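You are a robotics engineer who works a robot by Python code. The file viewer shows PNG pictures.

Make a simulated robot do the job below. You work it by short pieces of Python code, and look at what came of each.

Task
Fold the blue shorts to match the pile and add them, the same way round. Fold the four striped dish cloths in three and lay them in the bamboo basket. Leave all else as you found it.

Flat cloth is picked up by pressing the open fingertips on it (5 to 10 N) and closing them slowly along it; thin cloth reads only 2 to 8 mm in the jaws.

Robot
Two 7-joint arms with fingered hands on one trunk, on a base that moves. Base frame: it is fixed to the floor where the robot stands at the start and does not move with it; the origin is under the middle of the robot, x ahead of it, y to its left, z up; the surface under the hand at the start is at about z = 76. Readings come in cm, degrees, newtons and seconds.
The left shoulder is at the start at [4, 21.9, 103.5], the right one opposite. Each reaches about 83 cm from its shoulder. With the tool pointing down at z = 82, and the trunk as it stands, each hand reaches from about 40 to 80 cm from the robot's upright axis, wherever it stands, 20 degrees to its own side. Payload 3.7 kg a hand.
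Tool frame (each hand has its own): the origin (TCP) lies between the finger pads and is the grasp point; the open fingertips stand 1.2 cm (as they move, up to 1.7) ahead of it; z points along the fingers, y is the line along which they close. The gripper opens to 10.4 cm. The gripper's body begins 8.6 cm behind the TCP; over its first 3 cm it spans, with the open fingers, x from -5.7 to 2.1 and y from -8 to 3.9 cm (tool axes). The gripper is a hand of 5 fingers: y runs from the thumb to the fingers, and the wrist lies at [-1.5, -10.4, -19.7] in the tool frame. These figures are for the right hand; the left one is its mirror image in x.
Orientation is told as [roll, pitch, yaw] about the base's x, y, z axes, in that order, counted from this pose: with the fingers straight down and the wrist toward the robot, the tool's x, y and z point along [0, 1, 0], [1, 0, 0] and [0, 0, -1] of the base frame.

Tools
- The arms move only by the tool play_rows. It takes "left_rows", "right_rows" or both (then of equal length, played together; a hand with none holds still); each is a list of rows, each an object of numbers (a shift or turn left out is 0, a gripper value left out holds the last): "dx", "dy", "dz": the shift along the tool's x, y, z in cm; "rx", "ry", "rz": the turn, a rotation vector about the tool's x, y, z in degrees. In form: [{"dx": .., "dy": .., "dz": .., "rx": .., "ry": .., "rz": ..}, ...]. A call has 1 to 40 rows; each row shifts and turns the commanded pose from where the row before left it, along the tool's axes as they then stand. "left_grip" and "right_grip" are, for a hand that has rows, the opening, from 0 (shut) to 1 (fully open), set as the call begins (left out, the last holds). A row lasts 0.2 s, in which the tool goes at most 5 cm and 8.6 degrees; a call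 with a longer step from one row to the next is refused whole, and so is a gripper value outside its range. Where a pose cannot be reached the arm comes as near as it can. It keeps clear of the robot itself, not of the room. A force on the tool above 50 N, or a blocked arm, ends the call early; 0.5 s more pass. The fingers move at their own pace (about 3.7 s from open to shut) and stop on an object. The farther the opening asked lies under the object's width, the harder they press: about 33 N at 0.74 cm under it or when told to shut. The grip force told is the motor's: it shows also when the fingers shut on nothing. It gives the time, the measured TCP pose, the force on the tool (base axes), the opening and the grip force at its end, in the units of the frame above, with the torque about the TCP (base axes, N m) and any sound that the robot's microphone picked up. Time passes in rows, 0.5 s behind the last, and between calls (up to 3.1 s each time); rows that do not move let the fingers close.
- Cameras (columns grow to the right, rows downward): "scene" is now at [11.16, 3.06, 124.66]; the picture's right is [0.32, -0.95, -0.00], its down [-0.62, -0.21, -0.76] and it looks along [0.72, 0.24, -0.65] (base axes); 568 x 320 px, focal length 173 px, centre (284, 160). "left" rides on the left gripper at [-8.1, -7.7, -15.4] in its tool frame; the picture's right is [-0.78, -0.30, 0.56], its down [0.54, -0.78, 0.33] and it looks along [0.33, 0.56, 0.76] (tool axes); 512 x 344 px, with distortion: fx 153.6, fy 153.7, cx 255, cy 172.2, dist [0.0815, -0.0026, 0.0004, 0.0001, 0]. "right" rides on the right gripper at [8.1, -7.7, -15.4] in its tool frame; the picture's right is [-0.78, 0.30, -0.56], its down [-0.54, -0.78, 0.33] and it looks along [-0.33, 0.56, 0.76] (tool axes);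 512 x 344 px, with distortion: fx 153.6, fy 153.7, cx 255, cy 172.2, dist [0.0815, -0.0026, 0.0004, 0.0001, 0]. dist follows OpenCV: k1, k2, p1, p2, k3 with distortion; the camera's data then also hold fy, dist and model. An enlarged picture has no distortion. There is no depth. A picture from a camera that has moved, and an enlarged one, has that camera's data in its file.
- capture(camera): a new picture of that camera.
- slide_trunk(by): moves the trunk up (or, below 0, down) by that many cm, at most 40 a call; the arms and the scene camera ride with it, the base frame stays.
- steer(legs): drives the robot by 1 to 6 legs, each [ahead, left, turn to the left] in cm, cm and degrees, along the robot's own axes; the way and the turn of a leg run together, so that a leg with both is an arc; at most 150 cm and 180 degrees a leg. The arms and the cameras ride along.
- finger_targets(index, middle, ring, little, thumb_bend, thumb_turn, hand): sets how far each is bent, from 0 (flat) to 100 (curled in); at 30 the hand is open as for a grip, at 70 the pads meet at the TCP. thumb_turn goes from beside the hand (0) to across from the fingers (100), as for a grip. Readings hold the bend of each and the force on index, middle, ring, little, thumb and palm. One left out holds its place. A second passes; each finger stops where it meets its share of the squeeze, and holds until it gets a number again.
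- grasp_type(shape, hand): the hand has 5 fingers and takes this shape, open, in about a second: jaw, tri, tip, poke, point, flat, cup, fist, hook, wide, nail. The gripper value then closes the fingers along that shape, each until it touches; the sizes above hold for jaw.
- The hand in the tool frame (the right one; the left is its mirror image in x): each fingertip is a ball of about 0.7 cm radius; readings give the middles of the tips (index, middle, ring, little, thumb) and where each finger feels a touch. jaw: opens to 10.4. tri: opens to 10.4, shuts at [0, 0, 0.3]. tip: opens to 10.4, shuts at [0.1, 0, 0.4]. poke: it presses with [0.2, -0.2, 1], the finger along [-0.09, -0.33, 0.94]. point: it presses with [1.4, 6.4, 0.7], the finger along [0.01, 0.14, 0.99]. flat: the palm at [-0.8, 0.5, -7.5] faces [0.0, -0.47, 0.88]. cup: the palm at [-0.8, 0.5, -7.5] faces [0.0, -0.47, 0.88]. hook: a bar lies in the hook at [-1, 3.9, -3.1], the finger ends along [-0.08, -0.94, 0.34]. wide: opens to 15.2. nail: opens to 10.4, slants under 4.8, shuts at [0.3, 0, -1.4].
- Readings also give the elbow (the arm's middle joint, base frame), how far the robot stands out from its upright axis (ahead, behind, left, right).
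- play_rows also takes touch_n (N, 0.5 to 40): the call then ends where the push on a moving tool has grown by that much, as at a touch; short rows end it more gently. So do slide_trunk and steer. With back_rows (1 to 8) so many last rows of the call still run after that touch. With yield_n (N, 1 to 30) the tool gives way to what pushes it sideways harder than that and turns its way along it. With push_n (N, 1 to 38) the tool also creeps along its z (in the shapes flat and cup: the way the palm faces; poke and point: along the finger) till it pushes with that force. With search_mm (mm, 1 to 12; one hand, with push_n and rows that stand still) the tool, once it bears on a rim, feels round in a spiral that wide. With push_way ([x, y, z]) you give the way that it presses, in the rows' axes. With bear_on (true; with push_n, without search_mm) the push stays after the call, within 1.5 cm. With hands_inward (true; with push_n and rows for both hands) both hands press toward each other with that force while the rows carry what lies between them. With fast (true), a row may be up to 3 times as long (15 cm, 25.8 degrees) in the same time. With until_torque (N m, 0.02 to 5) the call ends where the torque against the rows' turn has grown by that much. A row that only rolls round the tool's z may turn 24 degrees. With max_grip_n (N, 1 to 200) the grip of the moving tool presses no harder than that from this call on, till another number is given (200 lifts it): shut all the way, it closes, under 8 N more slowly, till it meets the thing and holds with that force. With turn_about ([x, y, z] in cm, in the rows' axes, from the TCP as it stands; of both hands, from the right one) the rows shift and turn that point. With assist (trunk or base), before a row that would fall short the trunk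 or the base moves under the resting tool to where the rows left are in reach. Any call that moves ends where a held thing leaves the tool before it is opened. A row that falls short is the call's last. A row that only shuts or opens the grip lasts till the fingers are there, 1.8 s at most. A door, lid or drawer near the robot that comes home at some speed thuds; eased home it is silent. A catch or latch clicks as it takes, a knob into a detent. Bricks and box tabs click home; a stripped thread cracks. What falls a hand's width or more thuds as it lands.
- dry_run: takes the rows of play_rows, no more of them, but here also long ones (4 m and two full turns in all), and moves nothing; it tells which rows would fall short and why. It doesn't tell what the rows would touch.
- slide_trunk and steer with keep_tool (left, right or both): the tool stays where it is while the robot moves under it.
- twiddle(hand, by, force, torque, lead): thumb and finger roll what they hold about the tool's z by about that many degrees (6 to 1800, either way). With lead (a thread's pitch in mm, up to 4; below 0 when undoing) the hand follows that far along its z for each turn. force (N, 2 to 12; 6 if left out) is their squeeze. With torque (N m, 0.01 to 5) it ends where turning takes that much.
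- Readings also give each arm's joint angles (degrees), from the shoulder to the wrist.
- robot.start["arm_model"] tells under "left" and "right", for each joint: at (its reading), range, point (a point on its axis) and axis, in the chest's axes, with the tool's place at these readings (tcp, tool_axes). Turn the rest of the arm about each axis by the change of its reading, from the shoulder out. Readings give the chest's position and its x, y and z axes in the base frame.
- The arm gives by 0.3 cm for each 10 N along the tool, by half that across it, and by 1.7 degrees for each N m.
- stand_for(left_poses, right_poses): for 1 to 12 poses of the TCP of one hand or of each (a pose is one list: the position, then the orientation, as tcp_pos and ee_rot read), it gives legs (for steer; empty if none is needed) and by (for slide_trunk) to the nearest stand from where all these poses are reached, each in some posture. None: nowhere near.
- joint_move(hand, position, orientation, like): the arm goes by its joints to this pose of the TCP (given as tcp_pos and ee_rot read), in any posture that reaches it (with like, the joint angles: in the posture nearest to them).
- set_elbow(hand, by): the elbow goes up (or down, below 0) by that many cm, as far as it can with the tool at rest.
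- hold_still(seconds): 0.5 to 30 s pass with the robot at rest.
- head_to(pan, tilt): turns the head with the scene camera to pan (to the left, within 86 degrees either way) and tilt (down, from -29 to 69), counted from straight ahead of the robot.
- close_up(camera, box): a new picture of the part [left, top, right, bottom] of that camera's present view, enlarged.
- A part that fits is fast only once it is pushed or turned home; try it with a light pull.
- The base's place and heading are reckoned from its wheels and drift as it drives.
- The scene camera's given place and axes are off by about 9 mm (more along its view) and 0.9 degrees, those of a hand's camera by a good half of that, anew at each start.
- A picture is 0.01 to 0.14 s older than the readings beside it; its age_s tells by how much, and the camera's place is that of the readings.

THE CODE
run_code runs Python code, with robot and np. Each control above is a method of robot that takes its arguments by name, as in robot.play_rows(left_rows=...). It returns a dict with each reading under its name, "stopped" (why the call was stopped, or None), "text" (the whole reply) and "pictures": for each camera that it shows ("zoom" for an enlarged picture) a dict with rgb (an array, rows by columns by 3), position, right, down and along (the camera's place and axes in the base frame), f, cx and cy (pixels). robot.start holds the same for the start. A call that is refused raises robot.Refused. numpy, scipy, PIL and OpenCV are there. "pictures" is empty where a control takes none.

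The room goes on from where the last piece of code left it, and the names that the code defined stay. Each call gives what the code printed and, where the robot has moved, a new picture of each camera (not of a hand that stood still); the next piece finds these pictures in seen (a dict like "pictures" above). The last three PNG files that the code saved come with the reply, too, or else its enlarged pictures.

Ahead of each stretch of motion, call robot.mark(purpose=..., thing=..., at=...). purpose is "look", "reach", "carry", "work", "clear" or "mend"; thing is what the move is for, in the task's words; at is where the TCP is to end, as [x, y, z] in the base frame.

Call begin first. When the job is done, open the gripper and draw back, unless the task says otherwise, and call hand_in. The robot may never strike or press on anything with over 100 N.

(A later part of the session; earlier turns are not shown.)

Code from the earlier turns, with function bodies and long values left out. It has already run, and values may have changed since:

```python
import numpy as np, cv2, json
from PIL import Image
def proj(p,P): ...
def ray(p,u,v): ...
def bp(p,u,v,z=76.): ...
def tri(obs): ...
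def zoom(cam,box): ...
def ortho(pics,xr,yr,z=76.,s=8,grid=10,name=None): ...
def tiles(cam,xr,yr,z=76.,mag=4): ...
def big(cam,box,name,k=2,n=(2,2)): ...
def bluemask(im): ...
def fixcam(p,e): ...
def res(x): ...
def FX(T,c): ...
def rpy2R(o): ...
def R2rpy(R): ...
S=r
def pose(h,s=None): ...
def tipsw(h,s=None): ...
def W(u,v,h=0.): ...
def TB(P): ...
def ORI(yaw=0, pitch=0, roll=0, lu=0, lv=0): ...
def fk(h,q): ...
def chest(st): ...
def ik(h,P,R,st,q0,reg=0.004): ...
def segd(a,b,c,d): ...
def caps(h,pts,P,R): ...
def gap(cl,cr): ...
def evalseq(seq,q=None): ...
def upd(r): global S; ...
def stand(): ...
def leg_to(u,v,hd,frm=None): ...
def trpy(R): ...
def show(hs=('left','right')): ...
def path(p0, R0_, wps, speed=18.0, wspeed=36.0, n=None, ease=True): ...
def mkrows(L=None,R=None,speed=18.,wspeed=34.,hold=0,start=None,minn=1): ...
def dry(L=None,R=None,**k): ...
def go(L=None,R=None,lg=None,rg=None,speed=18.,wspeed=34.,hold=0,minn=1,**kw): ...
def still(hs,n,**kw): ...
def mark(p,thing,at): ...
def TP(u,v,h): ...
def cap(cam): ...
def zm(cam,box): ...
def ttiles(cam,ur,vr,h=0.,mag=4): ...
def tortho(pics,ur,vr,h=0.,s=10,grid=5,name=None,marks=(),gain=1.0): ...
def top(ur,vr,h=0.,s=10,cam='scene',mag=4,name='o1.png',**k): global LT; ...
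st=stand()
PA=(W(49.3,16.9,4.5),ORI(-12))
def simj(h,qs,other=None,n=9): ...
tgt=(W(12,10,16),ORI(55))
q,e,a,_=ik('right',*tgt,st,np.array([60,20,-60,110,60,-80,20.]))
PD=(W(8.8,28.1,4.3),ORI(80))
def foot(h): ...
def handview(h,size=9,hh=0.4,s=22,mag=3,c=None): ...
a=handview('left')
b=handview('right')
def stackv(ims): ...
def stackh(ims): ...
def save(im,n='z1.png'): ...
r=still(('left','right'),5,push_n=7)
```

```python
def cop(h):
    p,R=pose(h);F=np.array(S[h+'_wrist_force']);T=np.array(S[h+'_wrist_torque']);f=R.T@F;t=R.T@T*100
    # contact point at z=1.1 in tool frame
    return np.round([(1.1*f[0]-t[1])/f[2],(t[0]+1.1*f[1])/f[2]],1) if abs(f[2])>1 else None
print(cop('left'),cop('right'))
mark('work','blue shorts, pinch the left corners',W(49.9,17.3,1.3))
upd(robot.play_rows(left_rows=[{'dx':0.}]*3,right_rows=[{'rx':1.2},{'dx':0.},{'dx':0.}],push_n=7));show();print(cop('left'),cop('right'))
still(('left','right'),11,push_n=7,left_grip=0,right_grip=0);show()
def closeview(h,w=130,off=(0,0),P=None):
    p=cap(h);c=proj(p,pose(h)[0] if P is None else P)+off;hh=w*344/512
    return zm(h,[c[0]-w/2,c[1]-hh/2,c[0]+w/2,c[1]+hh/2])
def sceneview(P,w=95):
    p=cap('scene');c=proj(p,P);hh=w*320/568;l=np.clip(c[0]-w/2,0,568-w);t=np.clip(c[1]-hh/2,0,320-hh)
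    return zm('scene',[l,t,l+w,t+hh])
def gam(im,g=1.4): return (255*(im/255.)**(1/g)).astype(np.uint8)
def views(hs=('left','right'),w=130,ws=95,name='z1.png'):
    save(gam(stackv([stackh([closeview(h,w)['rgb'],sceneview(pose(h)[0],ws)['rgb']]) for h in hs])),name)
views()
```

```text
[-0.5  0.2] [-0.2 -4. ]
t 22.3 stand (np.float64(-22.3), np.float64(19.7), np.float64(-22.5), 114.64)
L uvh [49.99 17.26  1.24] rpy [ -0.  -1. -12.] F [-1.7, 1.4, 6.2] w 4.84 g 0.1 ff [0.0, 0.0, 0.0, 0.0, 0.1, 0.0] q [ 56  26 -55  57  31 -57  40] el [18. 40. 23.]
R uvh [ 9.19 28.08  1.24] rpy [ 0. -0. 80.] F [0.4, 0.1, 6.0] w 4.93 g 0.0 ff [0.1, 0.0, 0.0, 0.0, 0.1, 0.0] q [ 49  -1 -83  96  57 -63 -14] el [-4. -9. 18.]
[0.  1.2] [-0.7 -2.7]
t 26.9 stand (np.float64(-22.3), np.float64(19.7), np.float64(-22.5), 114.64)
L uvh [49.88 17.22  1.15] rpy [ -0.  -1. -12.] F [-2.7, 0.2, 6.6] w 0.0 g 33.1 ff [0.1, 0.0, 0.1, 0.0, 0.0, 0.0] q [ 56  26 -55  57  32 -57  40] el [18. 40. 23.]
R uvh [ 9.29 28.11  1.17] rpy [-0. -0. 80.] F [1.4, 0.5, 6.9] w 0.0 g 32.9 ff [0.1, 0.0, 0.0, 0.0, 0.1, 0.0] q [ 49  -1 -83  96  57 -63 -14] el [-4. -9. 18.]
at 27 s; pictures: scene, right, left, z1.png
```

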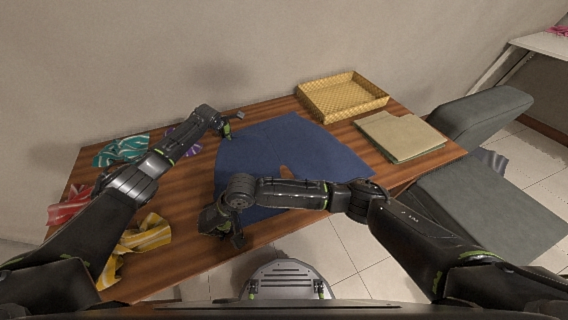

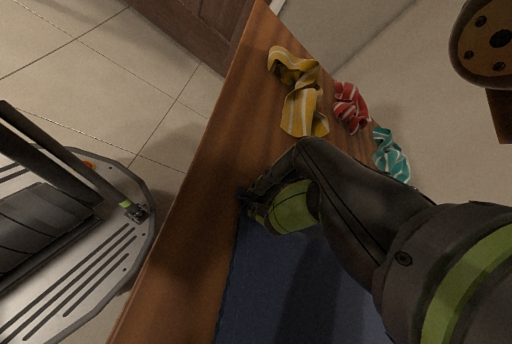

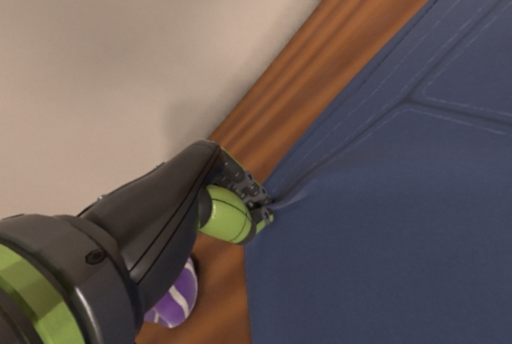

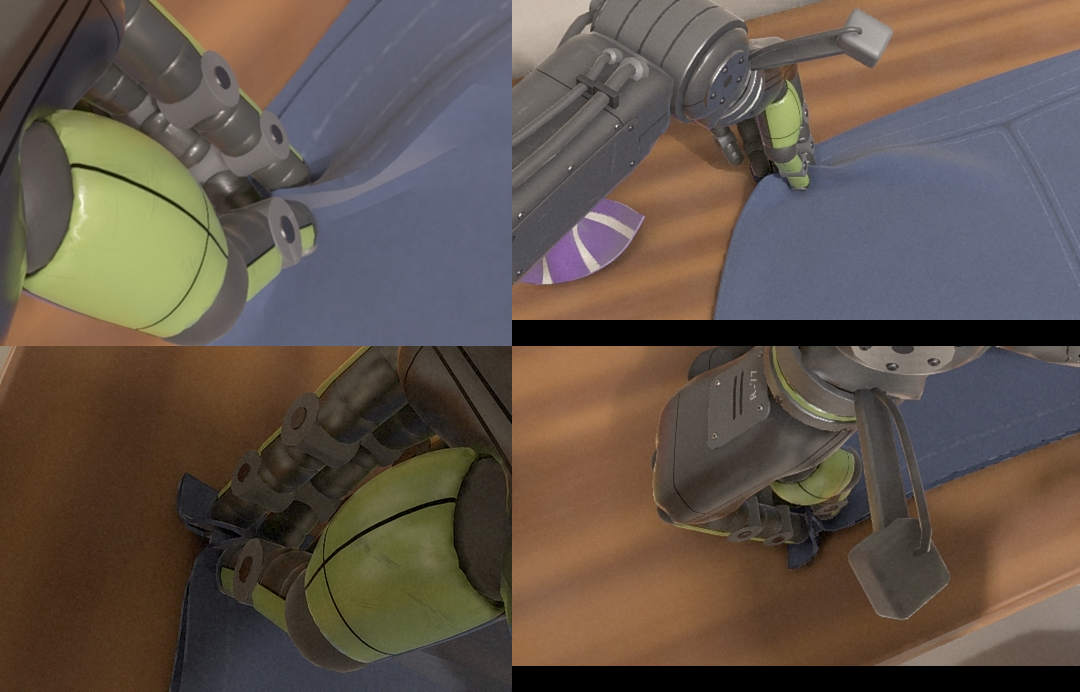

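```python
Lw=[(W(49.2,16.3,4.2),ORI(-12)),(W(48.6,14.8,7),ORI(-12)),(W(48.4,13.3,9),ORI(-12))]
Rw=[(W(9.3,24,8.5),ORI(80)),(W(9.4,19.3,16),ORI(80,lu=4)),(W(9.4,13.3,21.5),ORI(80,lu=8))]
dry(L=Lw,R=Rw,speed=12)
mark('work','blue shorts, fold the left half over',W(9.4,-25,3))
go(L=Lw,R=Rw,speed=12);show()
views(w=200,ws=190)
```

```text
12 rows: every row is in reach
left fingertips at the last pose, as now bent (base frame): [[85.8, 21.5, 84.9], [85.6, 23.2, 85.0], [86.3, 24.7, 85.0], [86.6, 26.3, 86.3], [84.5, 22.1, 84.9]]
right fingertips at the last pose, as now bent (base frame): [[46.7, 17.2, 97.3], [48.6, 17.3, 97.2], [50.2, 17.0, 97.5], [51.8, 16.9, 98.7], [47.7, 15.7, 97.2]]
t 30.5 stand (np.float64(-22.3), np.float64(19.7), np.float64(-22.5), 114.65)
L uvh [48.3  13.31  8.65] rpy [  0.  -0. -12.] F [-0.4, 0.3, -0.1] w 0.0 g 32.8 ff [0.0, 0.0, 0.1, 0.0, 0.0, 0.0] q [ 62  24 -54  65  31 -70  43] el [19. 39. 25.]
R uvh [ 9.43 13.27 21.12] rpy [ 2. -8. 80.] F [0.3, 0.9, -1.0] w 0.0 g 33.3 ff [0.0, 0.0, 0.1, 0.0, 0.0, 0.1] q [ 62  21 -57 116  89 -78 -16] el [ -5. -21.  25.]
at 31 s; pictures: scene, right, left, z1.png
```

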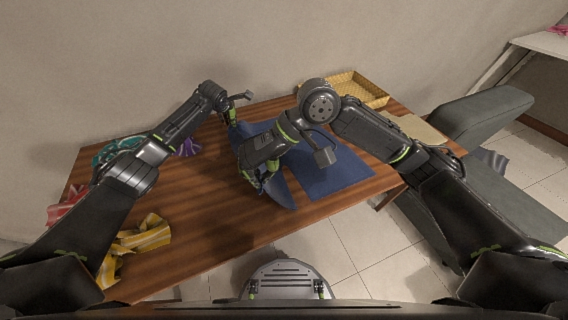

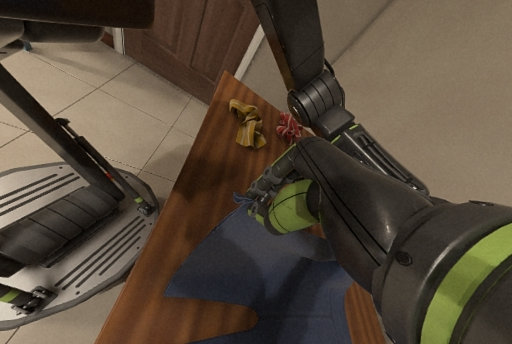

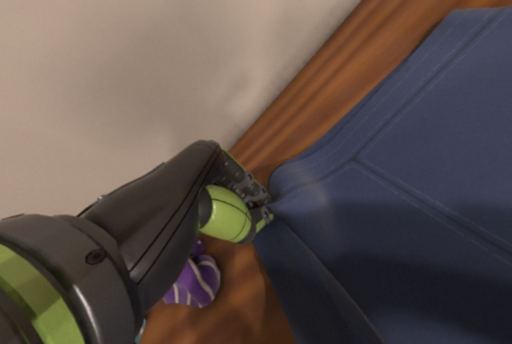

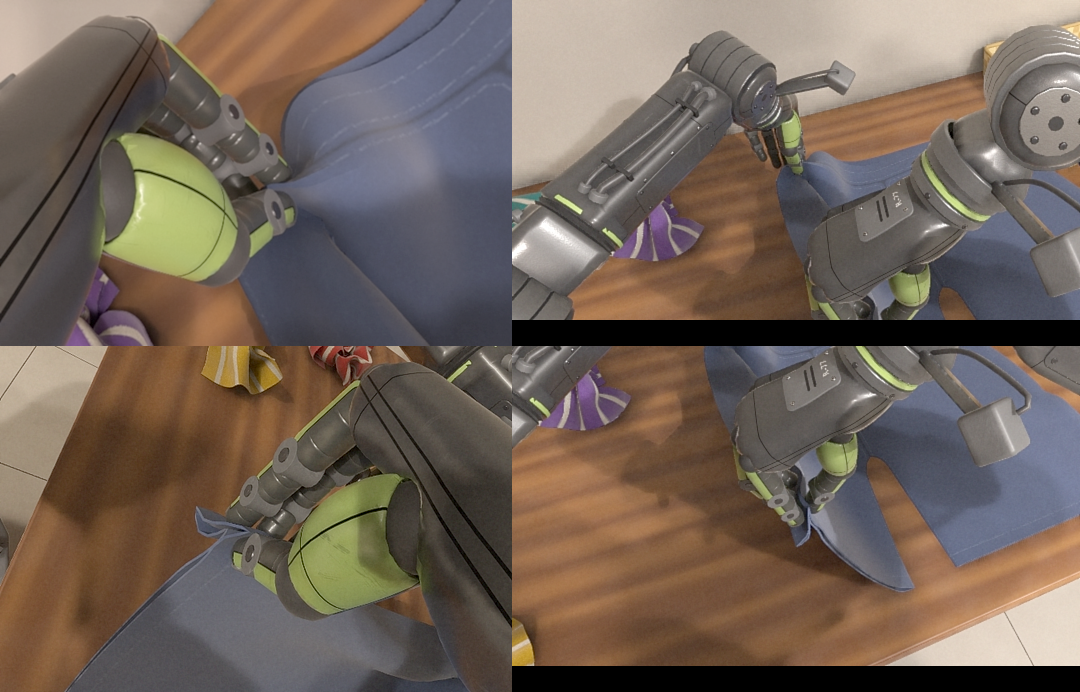

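```python
mark('work','blue shorts, fold the left half over',W(9.4,-13,21))
st=stand();r=upd(robot.steer(legs=[leg_to(st[0],st[1]-26,st[2])]));show()
top((-5,65),(-45,25),h=0.4,s=10,gain=1.4)
views(w=200,ws=190)
```

```text
t 33.0 stand (np.float64(-22.2), np.float64(-7.0), np.float64(-22.5), 114.62)
L uvh [ 48.31 -13.74   8.67] rpy [  0.  -0. -12.] F [-0.5, -0.2, -0.4] w 0.0 g 32.9 ff [0.1, 0.1, 0.0, 0.0, 0.0, 0.0] q [ 62  24 -54  65  31 -70  43] el [19. 12. 25.]
R uvh [  9.43 -13.77  21.14] rpy [ 2. -8. 80.] F [0.3, 1.1, -1.0] w 0.0 g 32.6 ff [0.0, 0.0, 0.0, 0.1, 0.0, 0.0] q [ 62  21 -57 116  89 -78 -16] el [ -5. -48.  25.]
at 33 s; pictures: scene, right, left, o1.png, z1.png
```

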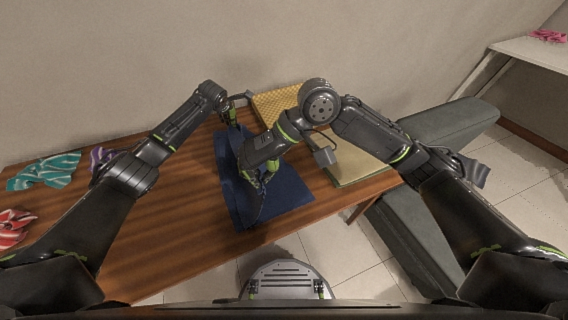

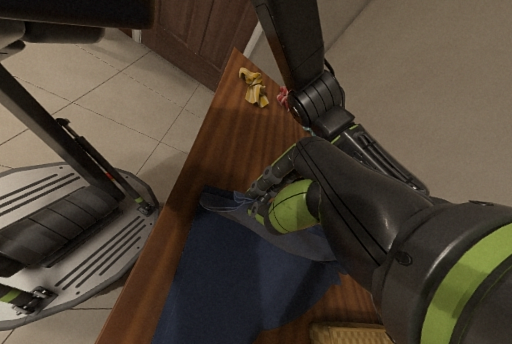

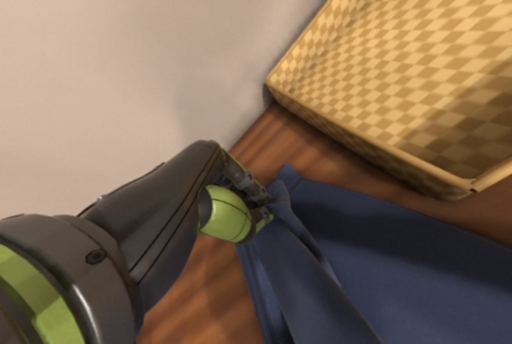

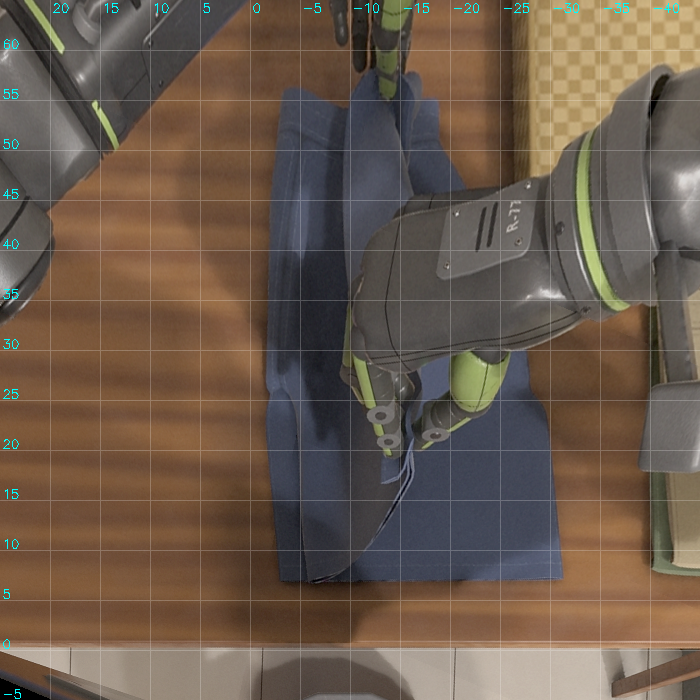

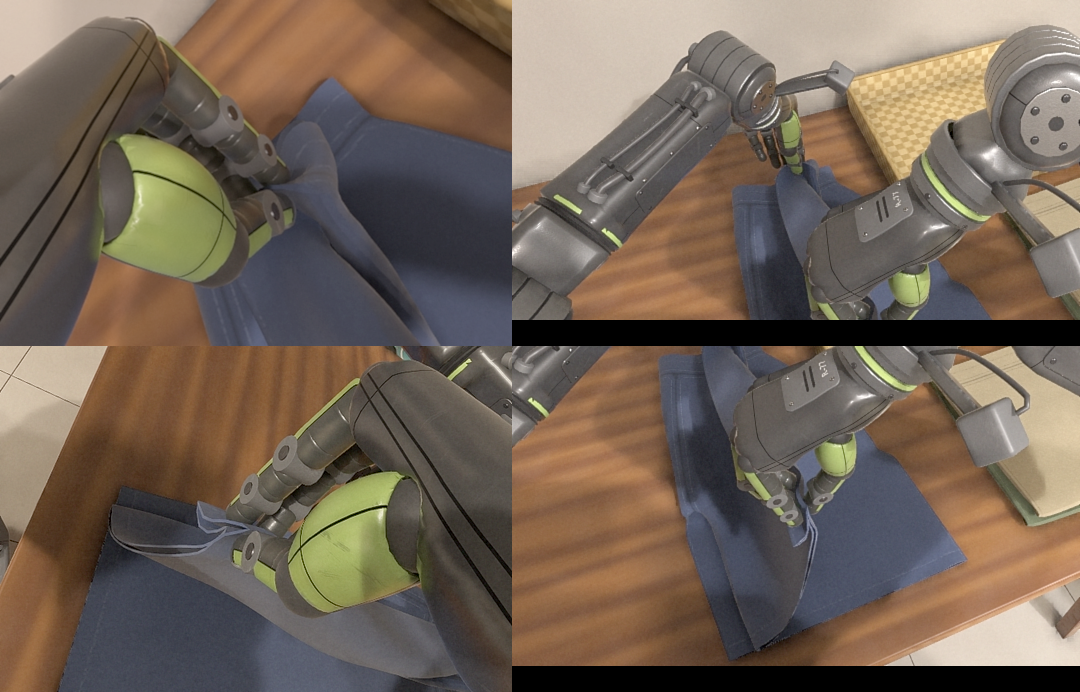

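```python
Lw=[(W(48.8,-8,11.5),ORI(-12,lu=8)),(W(49,-1.5,13.6),ORI(-12,lu=12))]
Rw=[(W(9.4,-10,22.5),ORI(80,lu=8)),(W(9.4,-7,23.3),ORI(80,lu=8))]
st=stand();evalseq([(st,Lw[0],Rw[0]),(st,Lw[1],Rw[1])])
dry(L=Lw,R=Rw,speed=10)
mark('mend','blue shorts, bring the fold back to the centre seam',Lw[-1][0])
go(L=Lw,R=Rw,speed=10);show()
top((-5,65),(-45,25),h=0.4,s=10,gain=1.4)
views(w=250,ws=190)
```

```text
(np.float64(-22.2), np.float64(-7.0), np.float64(-22.5), 114.62)  l e=0.0/0 q=[ 65  29 -55  67  33 -77  37] el=[19 14 27] r e=0.0/0 q=[ 65  15 -59 114  87 -77 -12] el=[ -3 -46  26] gap 14.7
(np.float64(-22.2), np.float64(-7.0), np.float64(-22.5), 114.62)  l e=0.0/0 q=[ 65  37 -55  73  36 -80  33] el=[19 19 28] r e=0.0/0 q=[ 68  10 -61 113  85 -76  -8] el=[ -1 -44  27] gap 14.7
8 rows: every row is in reach
left fingertips at the last pose, as now bent (base frame): [[88.5, 7.0, 89.6], [88.3, 8.6, 90.1], [88.8, 10.2, 90.5], [89.2, 11.4, 92.1], [87.1, 7.6, 89.9]]
right fingertips at the last pose, as now bent (base frame): [[49.3, -2.8, 99.4], [51.2, -2.6, 99.2], [52.8, -3.1, 99.6], [54.3, -3.1, 100.8], [50.2, -4.3, 99.3]]
t 35.7 stand (np.float64(-22.2), np.float64(-7.0), np.float64(-22.5), 114.65)
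L uvh [49.02 -1.43 13.6 ] rpy [ 11.   2. -12.] F [-0.5, -0.2, 0.0] w 0.0 g 33.0 ff [0.0, 0.1, 0.1, 0.1, 0.0, 0.0] q [ 64  37 -52  75  35 -82  33] el [19. 19. 28.]
R uvh [ 9.42 -6.91 23.22] rpy [ 1. -8. 80.] F [0.5, 1.0, -0.8] w 0.0 g 33.1 ff [0.0, 0.0, 0.0, 0.1, 0.0, 0.0] q [ 66  10 -60 114  83 -77  -7] el [ -1. -43.  26.]
at 36 s; pictures: scene, right, left, o1.png, z1.png
```

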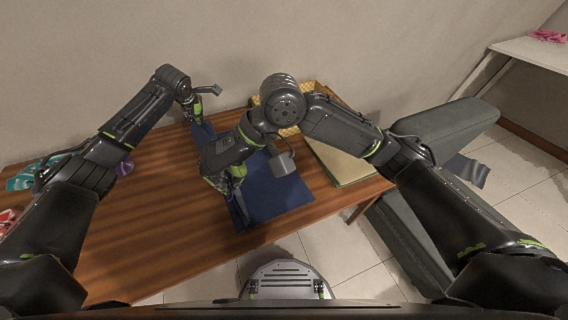

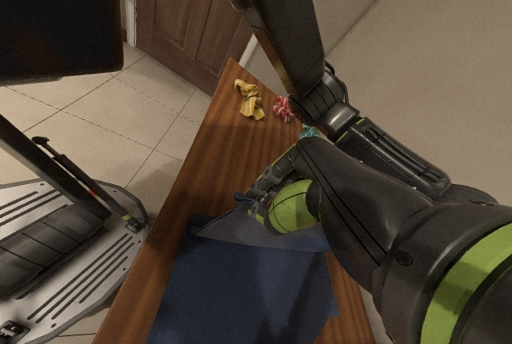

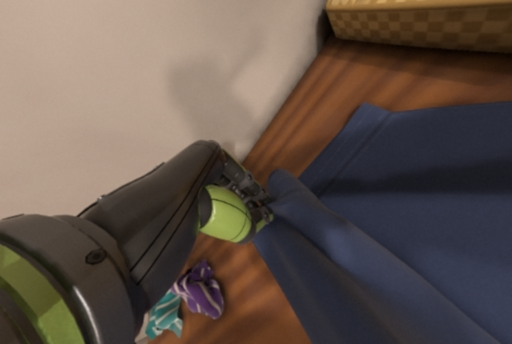

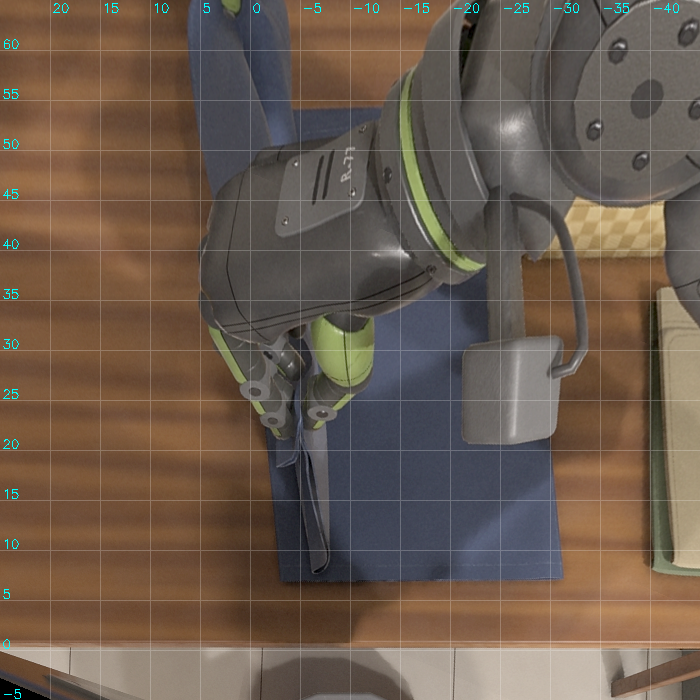

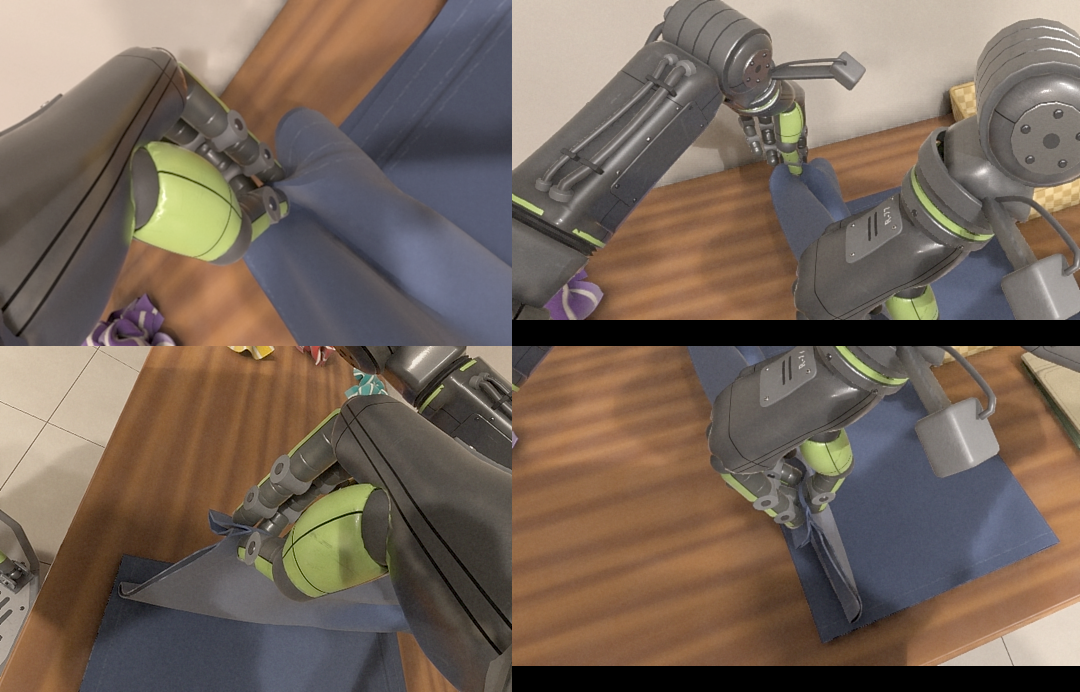

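```python
Lw=[(W(49,-0.5,13.8),ORI(-12,lu=14)),(W(49,-2.5,12),ORI(-12,lu=22)),(W(49,-6.5,9),ORI(-12,lu=32))]
Rw=[(W(9.2,-2,24.5),ORI(80,lu=8)),(W(9.2,-8,21),ORI(80,lu=12)),(W(9.2,-17,12.5),ORI(80,lu=22))]
st=stand();evalseq([(st,a,b) for a,b in zip(Lw,Rw)])
dry(L=Lw,R=Rw,speed=10)
mark('work','blue shorts, lay the left half on the right',Rw[-1][0])
go(L=Lw,R=Rw,speed=10);show()
top((-5,65),(-45,25),h=0.4,s=10,gain=1.4)
views(w=250,ws=150)
```

```text
(np.float64(-22.2), np.float64(-7.0), np.float64(-22.5), 114.65)  l e=0.0/0 q=[ 65  37 -54  73  35 -82  32] el=[19 19 28] r e=0.0/0 q=[ 70   2 -64 109  81 -75  -2] el=[  1 -40  28] gap 9.7
(np.float64(-22.2), np.float64(-7.0), np.float64(-22.5), 114.65)  l e=0.0/0 q=[ 67  31 -60  67  29 -84  32] el=[20 15 28] r e=0.0/0 q=[ 62  15 -61 114  85 -71 -13] el=[ -4 -45  25] gap 14.4
(np.float64(-22.2), np.float64(-7.0), np.float64(-22.5), 114.65)  l e=0.0/0 q=[ 70  18 -67  52  23 -84  32] el=[20  8 28] r e=0.0/0 q=[ 43  31 -54 110  96 -66 -43] el=[-14 -50  19] gap 18.2
14 rows: every row is in reach
left fingertips at the last pose, as now bent (base frame): [[89.0, 2.1, 84.8], [88.9, 3.5, 85.8], [89.5, 4.8, 86.7], [89.9, 5.5, 88.6], [87.7, 2.6, 85.3]]
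right fingertips at the last pose, as now bent (base frame): [[50.3, -12.8, 88.7], [52.2, -12.6, 88.5], [53.8, -13.1, 88.8], [55.3, -13.4, 89.9], [51.2, -14.2, 88.2]]
t 39.9 stand (np.float64(-22.2), np.float64(-7.0), np.float64(-22.5), 114.65)
L uvh [48.91 -6.55  9.  ] rpy [ 32.   6. -10.] F [-1.4, -0.3, -0.2] w 0.0 g 33.4 ff [0.0, 0.0, 0.0, 0.1, 0.1, 0.0] q [ 68  18 -64  54  21 -86  31] el [20.  8. 28.]
R uvh [  9.08 -17.05  12.51] rpy [  4. -21.  79.] F [1.0, 2.6, -0.5] w 0.0 g 33.4 ff [0.1, 0.1, 0.1, 0.0, 0.0, 0.1] q [ 43  31 -53 112  95 -66 -41] el [-14. -50.  19.]
at 40 s; pictures: scene, right, left, o1.png, z1.png
```

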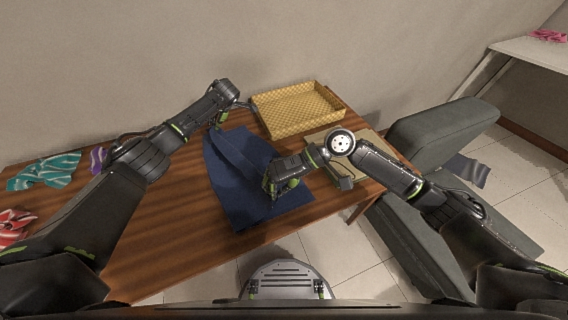

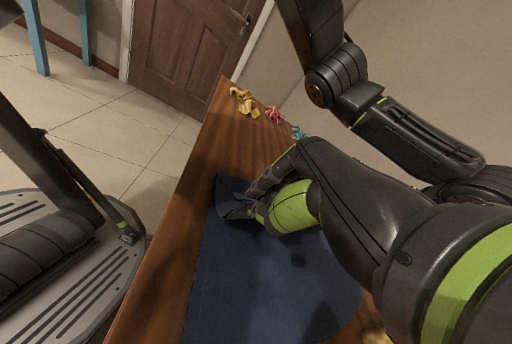

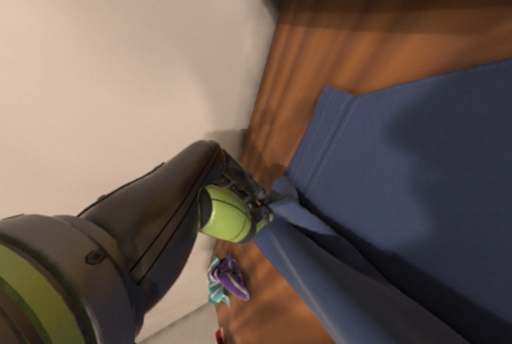

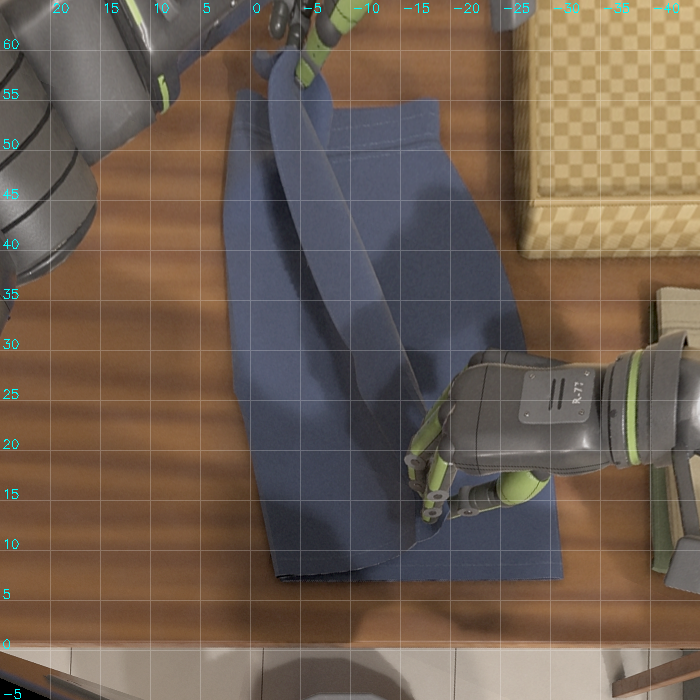

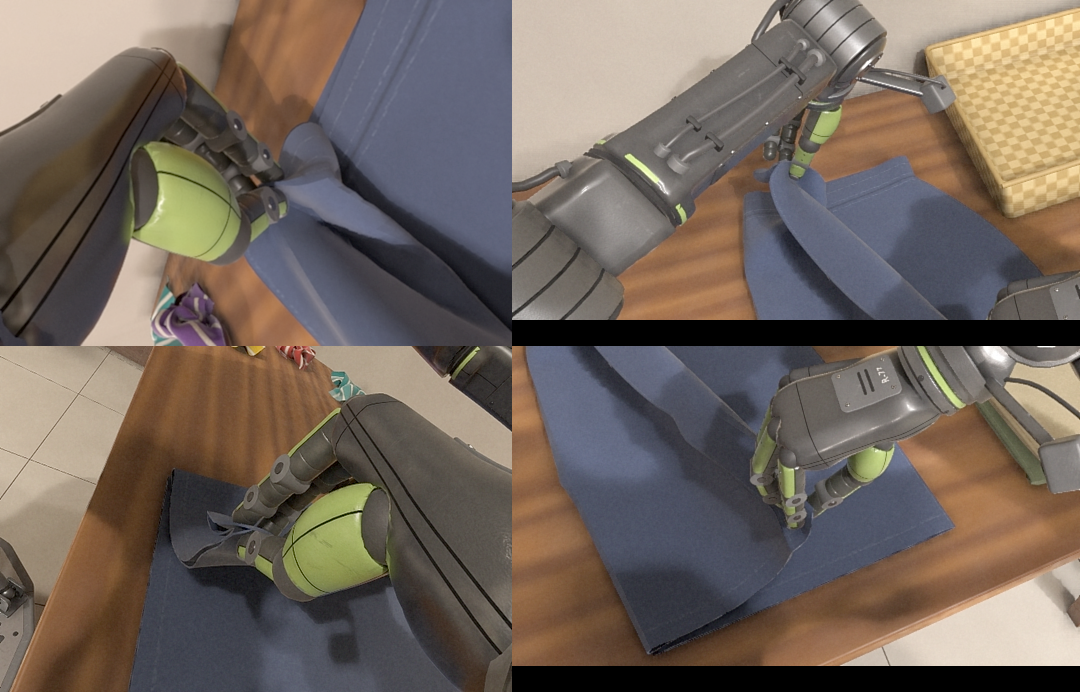

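```python
Lw=[(W(48.6,-10,6),ORI(-10,lu=34))]
Rw=[(W(9.6,-24.6,5),ORI(82,lu=36))]
st=stand();evalseq([(st,a,b) for a,b in zip(Lw,Rw)])
dry(L=Lw,R=Rw,speed=8)
mark('work','blue shorts, lay the left half on the right',Rw[-1][0])
go(L=Lw,R=Rw,speed=8);show()
top((-5,65),(-45,25),h=0.4,s=10,gain=1.4)
views(w=250,ws=150)
```

```text
(np.float64(-22.2), np.float64(-7.0), np.float64(-22.5), 114.65)  l e=0.0/0 q=[ 69   8 -67  37  18 -80  34] el=[18  3 28] r e=0.0/0 q=[ 29  32 -41  89 114 -76 -78] el=[-19 -49  15] gap 21.0
8 rows: every row is in reach
left fingertips at the last pose, as now bent (base frame): [[89.2, -1.3, 81.8], [89.0, 0.1, 82.9], [89.5, 1.3, 83.8], [89.9, 1.9, 85.7], [87.8, -0.9, 82.3]]
right fingertips at the last pose, as now bent (base frame): [[51.7, -20.2, 81.2], [53.6, -19.8, 81.1], [55.2, -20.2, 81.2], [56.8, -20.9, 82.2], [52.7, -21.4, 80.4]]
t 42.2 stand (np.float64(-22.2), np.float64(-7.0), np.float64(-22.5), 114.65)
L uvh [ 48.59 -10.01   5.95] rpy [34.  6. -8.] F [-1.0, -0.8, -0.3] w 0.0 g 33.0 ff [0.0, 0.0, 0.0, 0.0, 0.1, 0.0] q [ 68   9 -66  40  17 -82  34] el [18.  3. 27.]
R uvh [  9.63 -24.53   5.04] rpy [  6. -36.  80.] F [1.7, 4.9, -0.3] w 0.0 g 33.1 ff [0.0, 0.0, 0.1, 0.1, 0.0, 0.1] q [ 30  34 -44  90 116 -73 -78] el [-20. -50.  15.]
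at 42 s; pictures: scene, right, left, o1.png, z1.png
```

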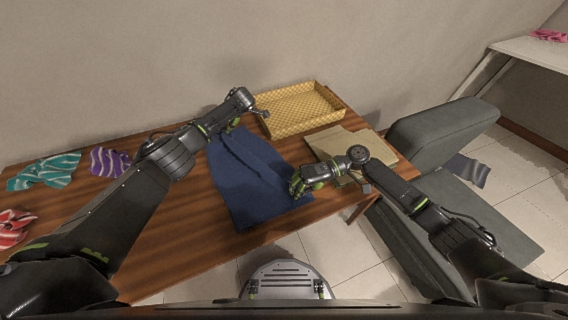

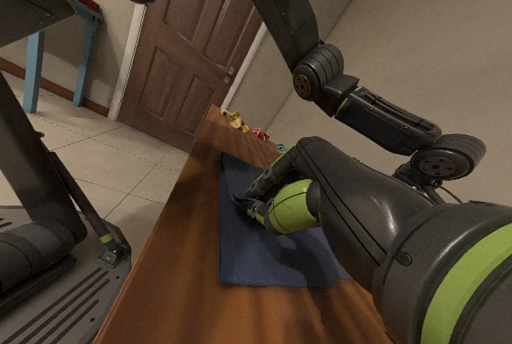

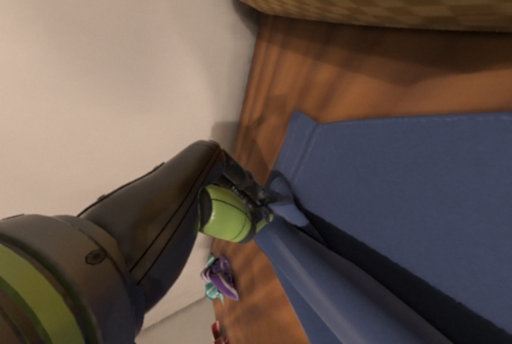

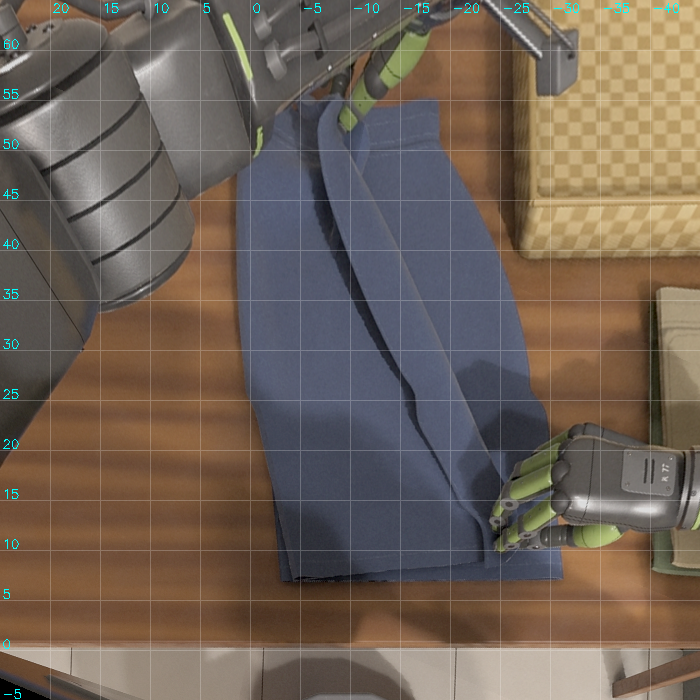

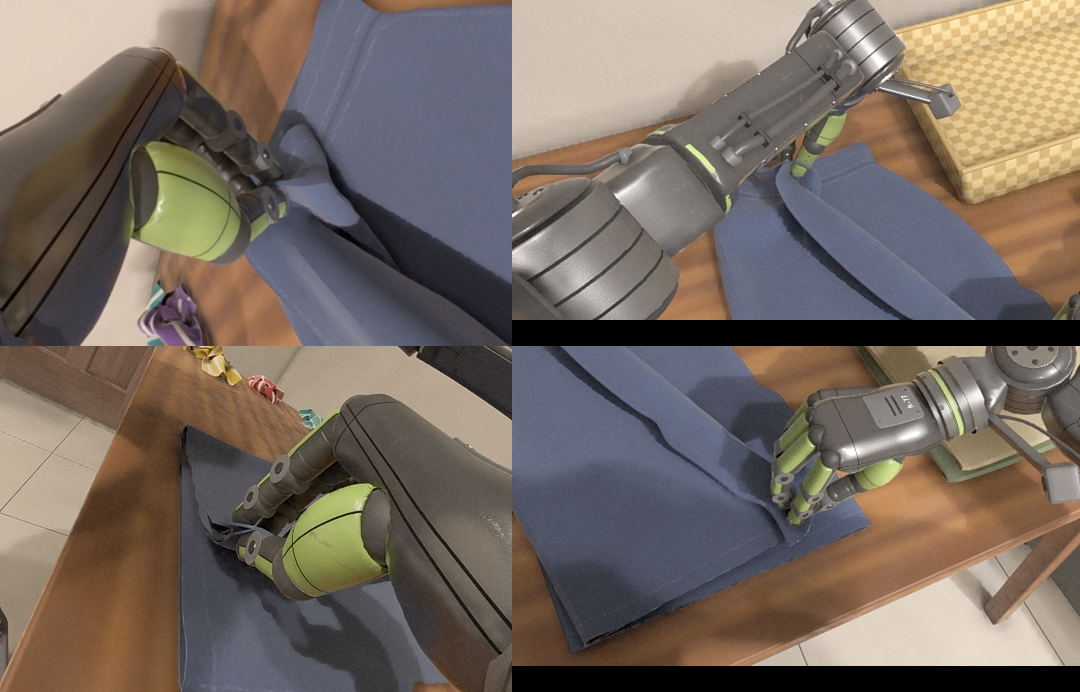

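```python
mark('clear','blue shorts, let go of the corners',W(9.6,-24.6,5))
still(('left','right'),8,left_grip=0.5,right_grip=0.5);show()
top((-5,65),(-45,25),h=0.4,s=10,gain=1.4)
views(w=250,ws=150)
```

```text
t 45.4 stand (np.float64(-22.2), np.float64(-7.0), np.float64(-22.5), 114.63)
L uvh [48.69 -9.97  5.96] rpy [34.  6. -8.] F [-0.1, 0.1, 0.3] w 5.26 g 0.2 ff [0.0, 0.0, 0.0, 0.0, 0.0, 0.0] q [ 68   9 -66  40  17 -81  34] el [18.  3. 27.]
R uvh [  9.58 -24.6    5.06] rpy [  6. -36.  80.] F [0.0, 3.4, -0.4] w 5.24 g 0.1 ff [0.1, 0.0, 0.1, 0.0, 0.1, 0.1] q [ 30  34 -44  90 116 -73 -78] el [-20. -50.  16.]
at 45 s; pictures: scene, right, left, o1.png, z1.png
```

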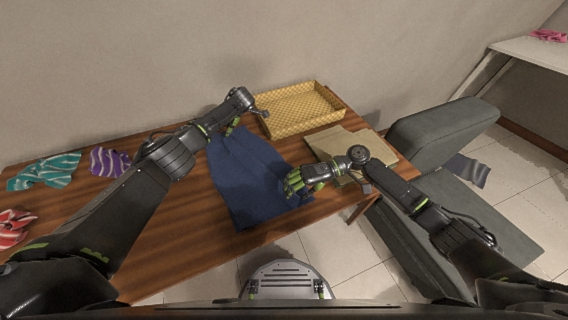

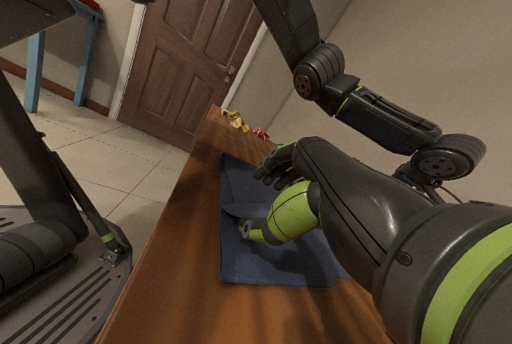

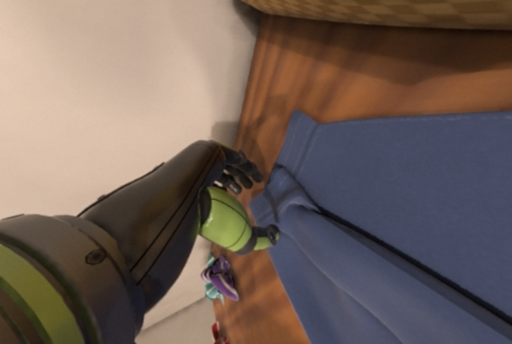

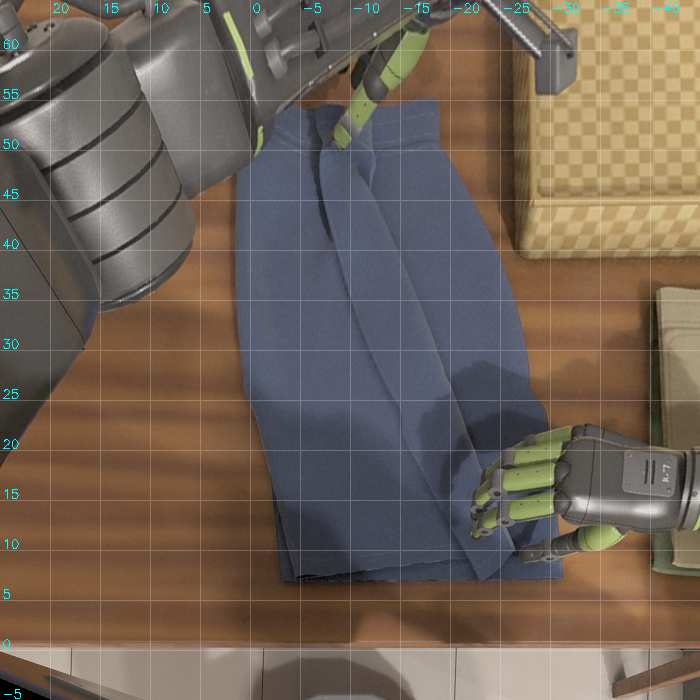

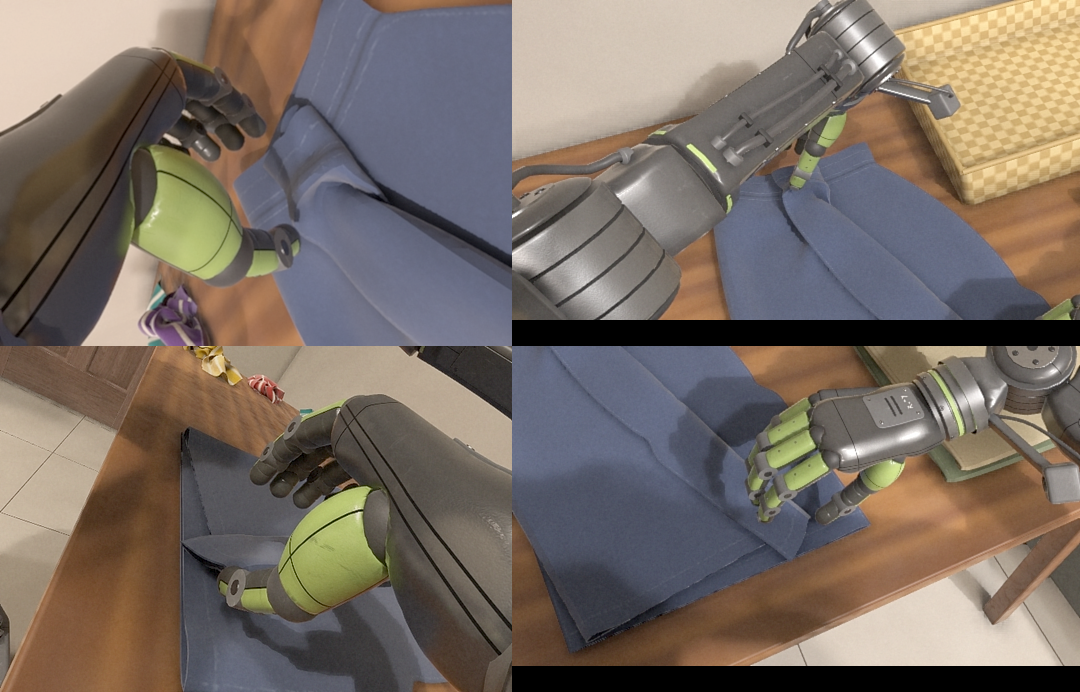

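```python
a=closeview('left',110,P=W(49,-9,1.5));b=closeview('left',110,P=W(38,-12,1.5));c=sceneview(W(47,-9,1),70);d=sceneview(W(27,-15,1),70);e=closeview('right',100,P=W(9,-24,1));f=sceneview(W(10,-23,1),70)
save(gam(stackv([stackh([a['rgb'],c['rgb']]),stackh([b['rgb'],d['rgb']]),stackh([e['rgb'],f['rgb']])]),1.6))
save(stackh([top((25,60),(-30,5),h=1.2,s=16,gain=1.6,name=None,mag=6),top((25,60),(-30,5),h=1.2,s=16,gain=1.6,cam='left',mag=3,name=None)]),'o1.png')
```

```text
at 45 s; pictures: z1.png, o1.png
```

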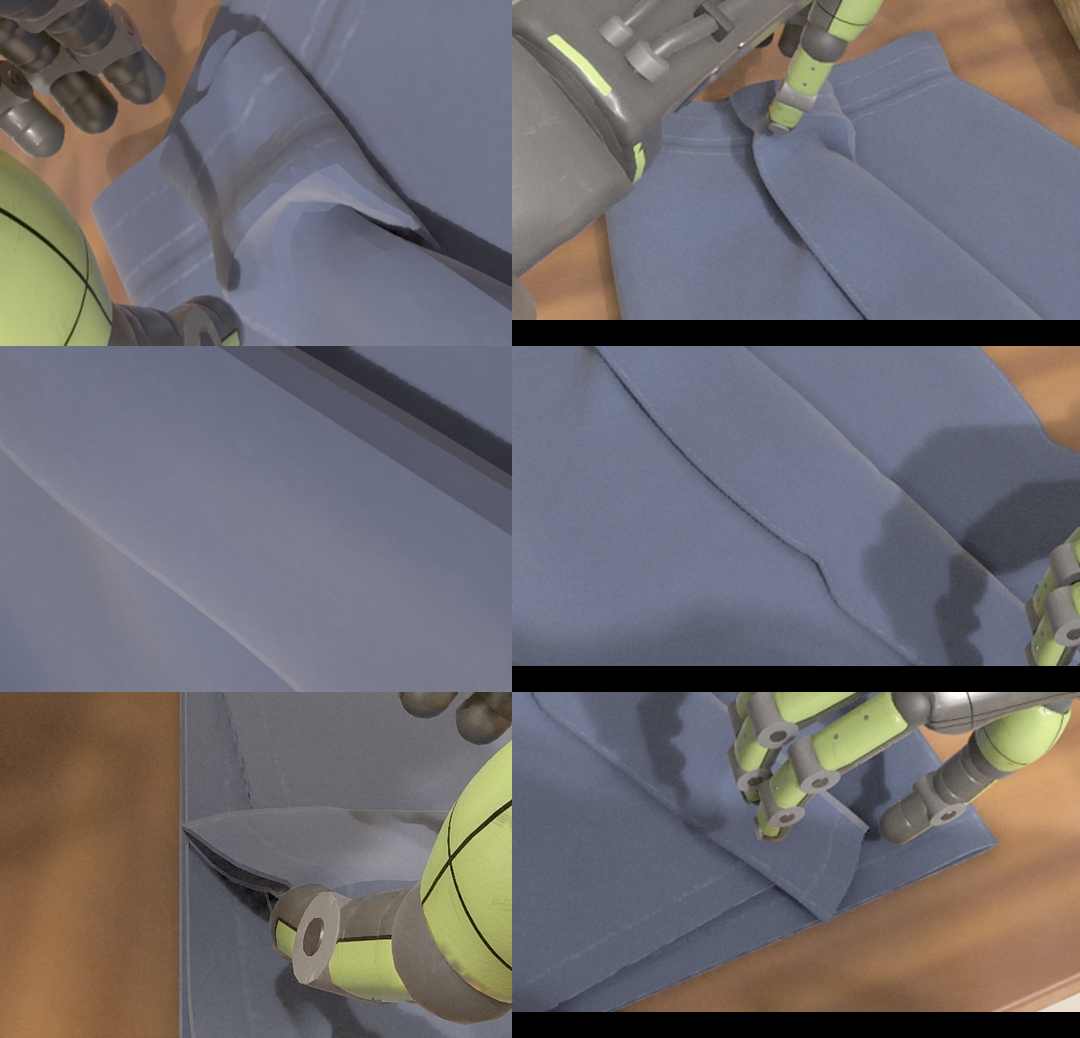

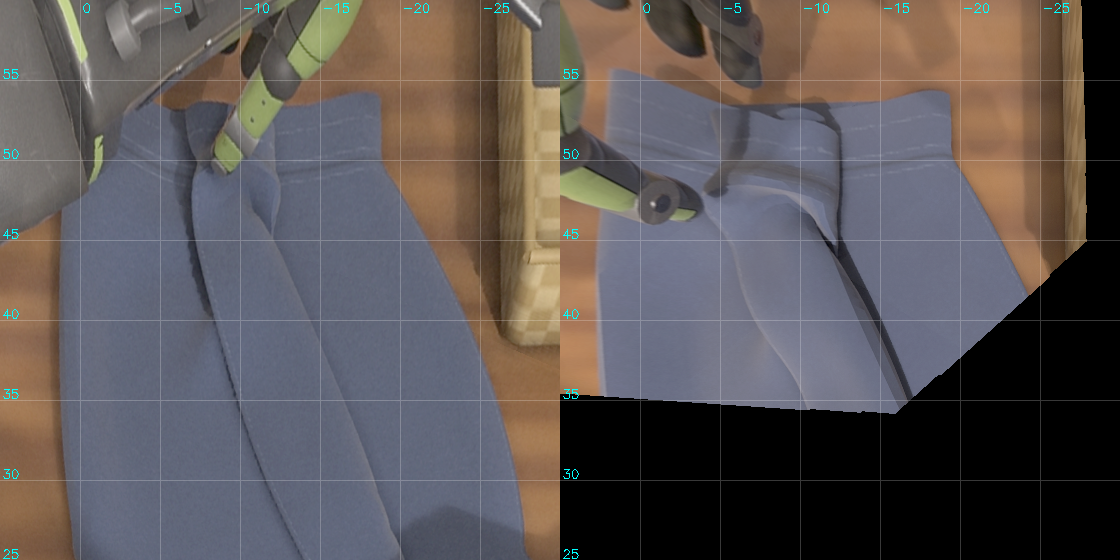

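```python
Lw=[(W(47.8,-4.8,5.6),ORI(-8,lu=12)),(W(47.3,-3.8,2.55),ORI(-6,lu=-3)),(W(47,-10,2.5),ORI(-8,lu=-4)),(W(46.5,-17.5,2.5),ORI(-12,lu=-4))]
Rw=[(W(9.8,-21.8,4.8),ORI(80,lu=12)),(W(9.8,-21.3,2.65),ORI(80,lu=-7)),(W(9.8,-27,2.6),ORI(80,lu=-7)),(W(9.6,-33,2.55),ORI(80,lu=-7))]
st=stand();evalseq([(st,a,b) for a,b in zip(Lw,Rw)])
dry(L=Lw,R=Rw,speed=8)
mark('mend','blue shorts, brush the turned-back edge open',Lw[-1][0])
go(L=Lw,R=Rw,speed=8);show()
top((-5,65),(-45,25),h=1,s=10,gain=1.4)
views(w=200,ws=130)
```

```text
(np.float64(-22.2), np.float64(-7.0), np.float64(-22.5), 114.63)  l e=0.0/0 q=[ 58  30 -55  68  26 -76  42] el=[18 16 24] r e=0.0/0 q=[ 38  31 -52 104  87 -71 -51] el=[-16 -50  17] gap 22.1
(np.float64(-22.2), np.float64(-7.0), np.float64(-22.5), 114.63)  l e=0.0/0 q=[ 49  36 -49  73  32 -63  47] el=[16 20 22] r e=0.0/0 q=[ 44  26 -62 107  68 -78 -36] el=[-12 -48  18] gap 22.5
(np.float64(-22.2), np.float64(-7.0), np.float64(-22.5), 114.63)  l e=0.0/0 q=[ 52  28 -51  68  29 -63  48] el=[17 16 22] r e=0.0/0 q=[ 44  33 -60 106  74 -77 -44] el=[-15 -51  19] gap 22.1
(np.float64(-22.2), np.float64(-7.0), np.float64(-22.5), 114.63)  l e=0.0/0 q=[ 56  18 -53  58  27 -61  47] el=[17  9 22] r e=0.0/0 q=[ 44  40 -57 103  81 -77 -53] el=[-17 -53  21] gap 21.1
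17 rows: every row is in reach
left fingertips at the last pose, as now bent (base frame): [[91.3, -9.6, 78.6], [91.5, -7.9, 78.6], [91.7, -6.2, 78.8], [92.0, -4.7, 79.9], [84.7, -8.4, 78.6]]
right fingertips at the last pose, as now bent (base frame): [[53.1, -25.4, 78.1], [54.8, -25.5, 78.2], [56.5, -25.5, 78.6], [58.0, -25.2, 79.8], [53.4, -32.1, 79.0]]
t 49.1 stand (np.float64(-22.2), np.float64(-7.0), np.float64(-22.5), 114.65)
L uvh [ 46.42 -17.45   2.54] rpy [ -4.  -1. -12.] F [-0.1, 0.1, 0.0] w 5.29 g 0.0 ff [0.1, 0.1, 0.0, 0.0, 0.1, 0.0] q [ 57  20 -55  60  28 -62  48] el [17. 10. 23.]
R uvh [  9.67 -32.96   2.58] rpy [-1.  7. 80.] F [0.0, -0.2, -0.2] w 5.26 g 0.0 ff [0.0, 0.0, 0.0, 0.0, 0.0, 0.0] q [ 47  42 -60 104  82 -75 -52] el [-17. -54.  22.]
at 50 s; pictures: scene, right, left, o1.png, z1.png
```

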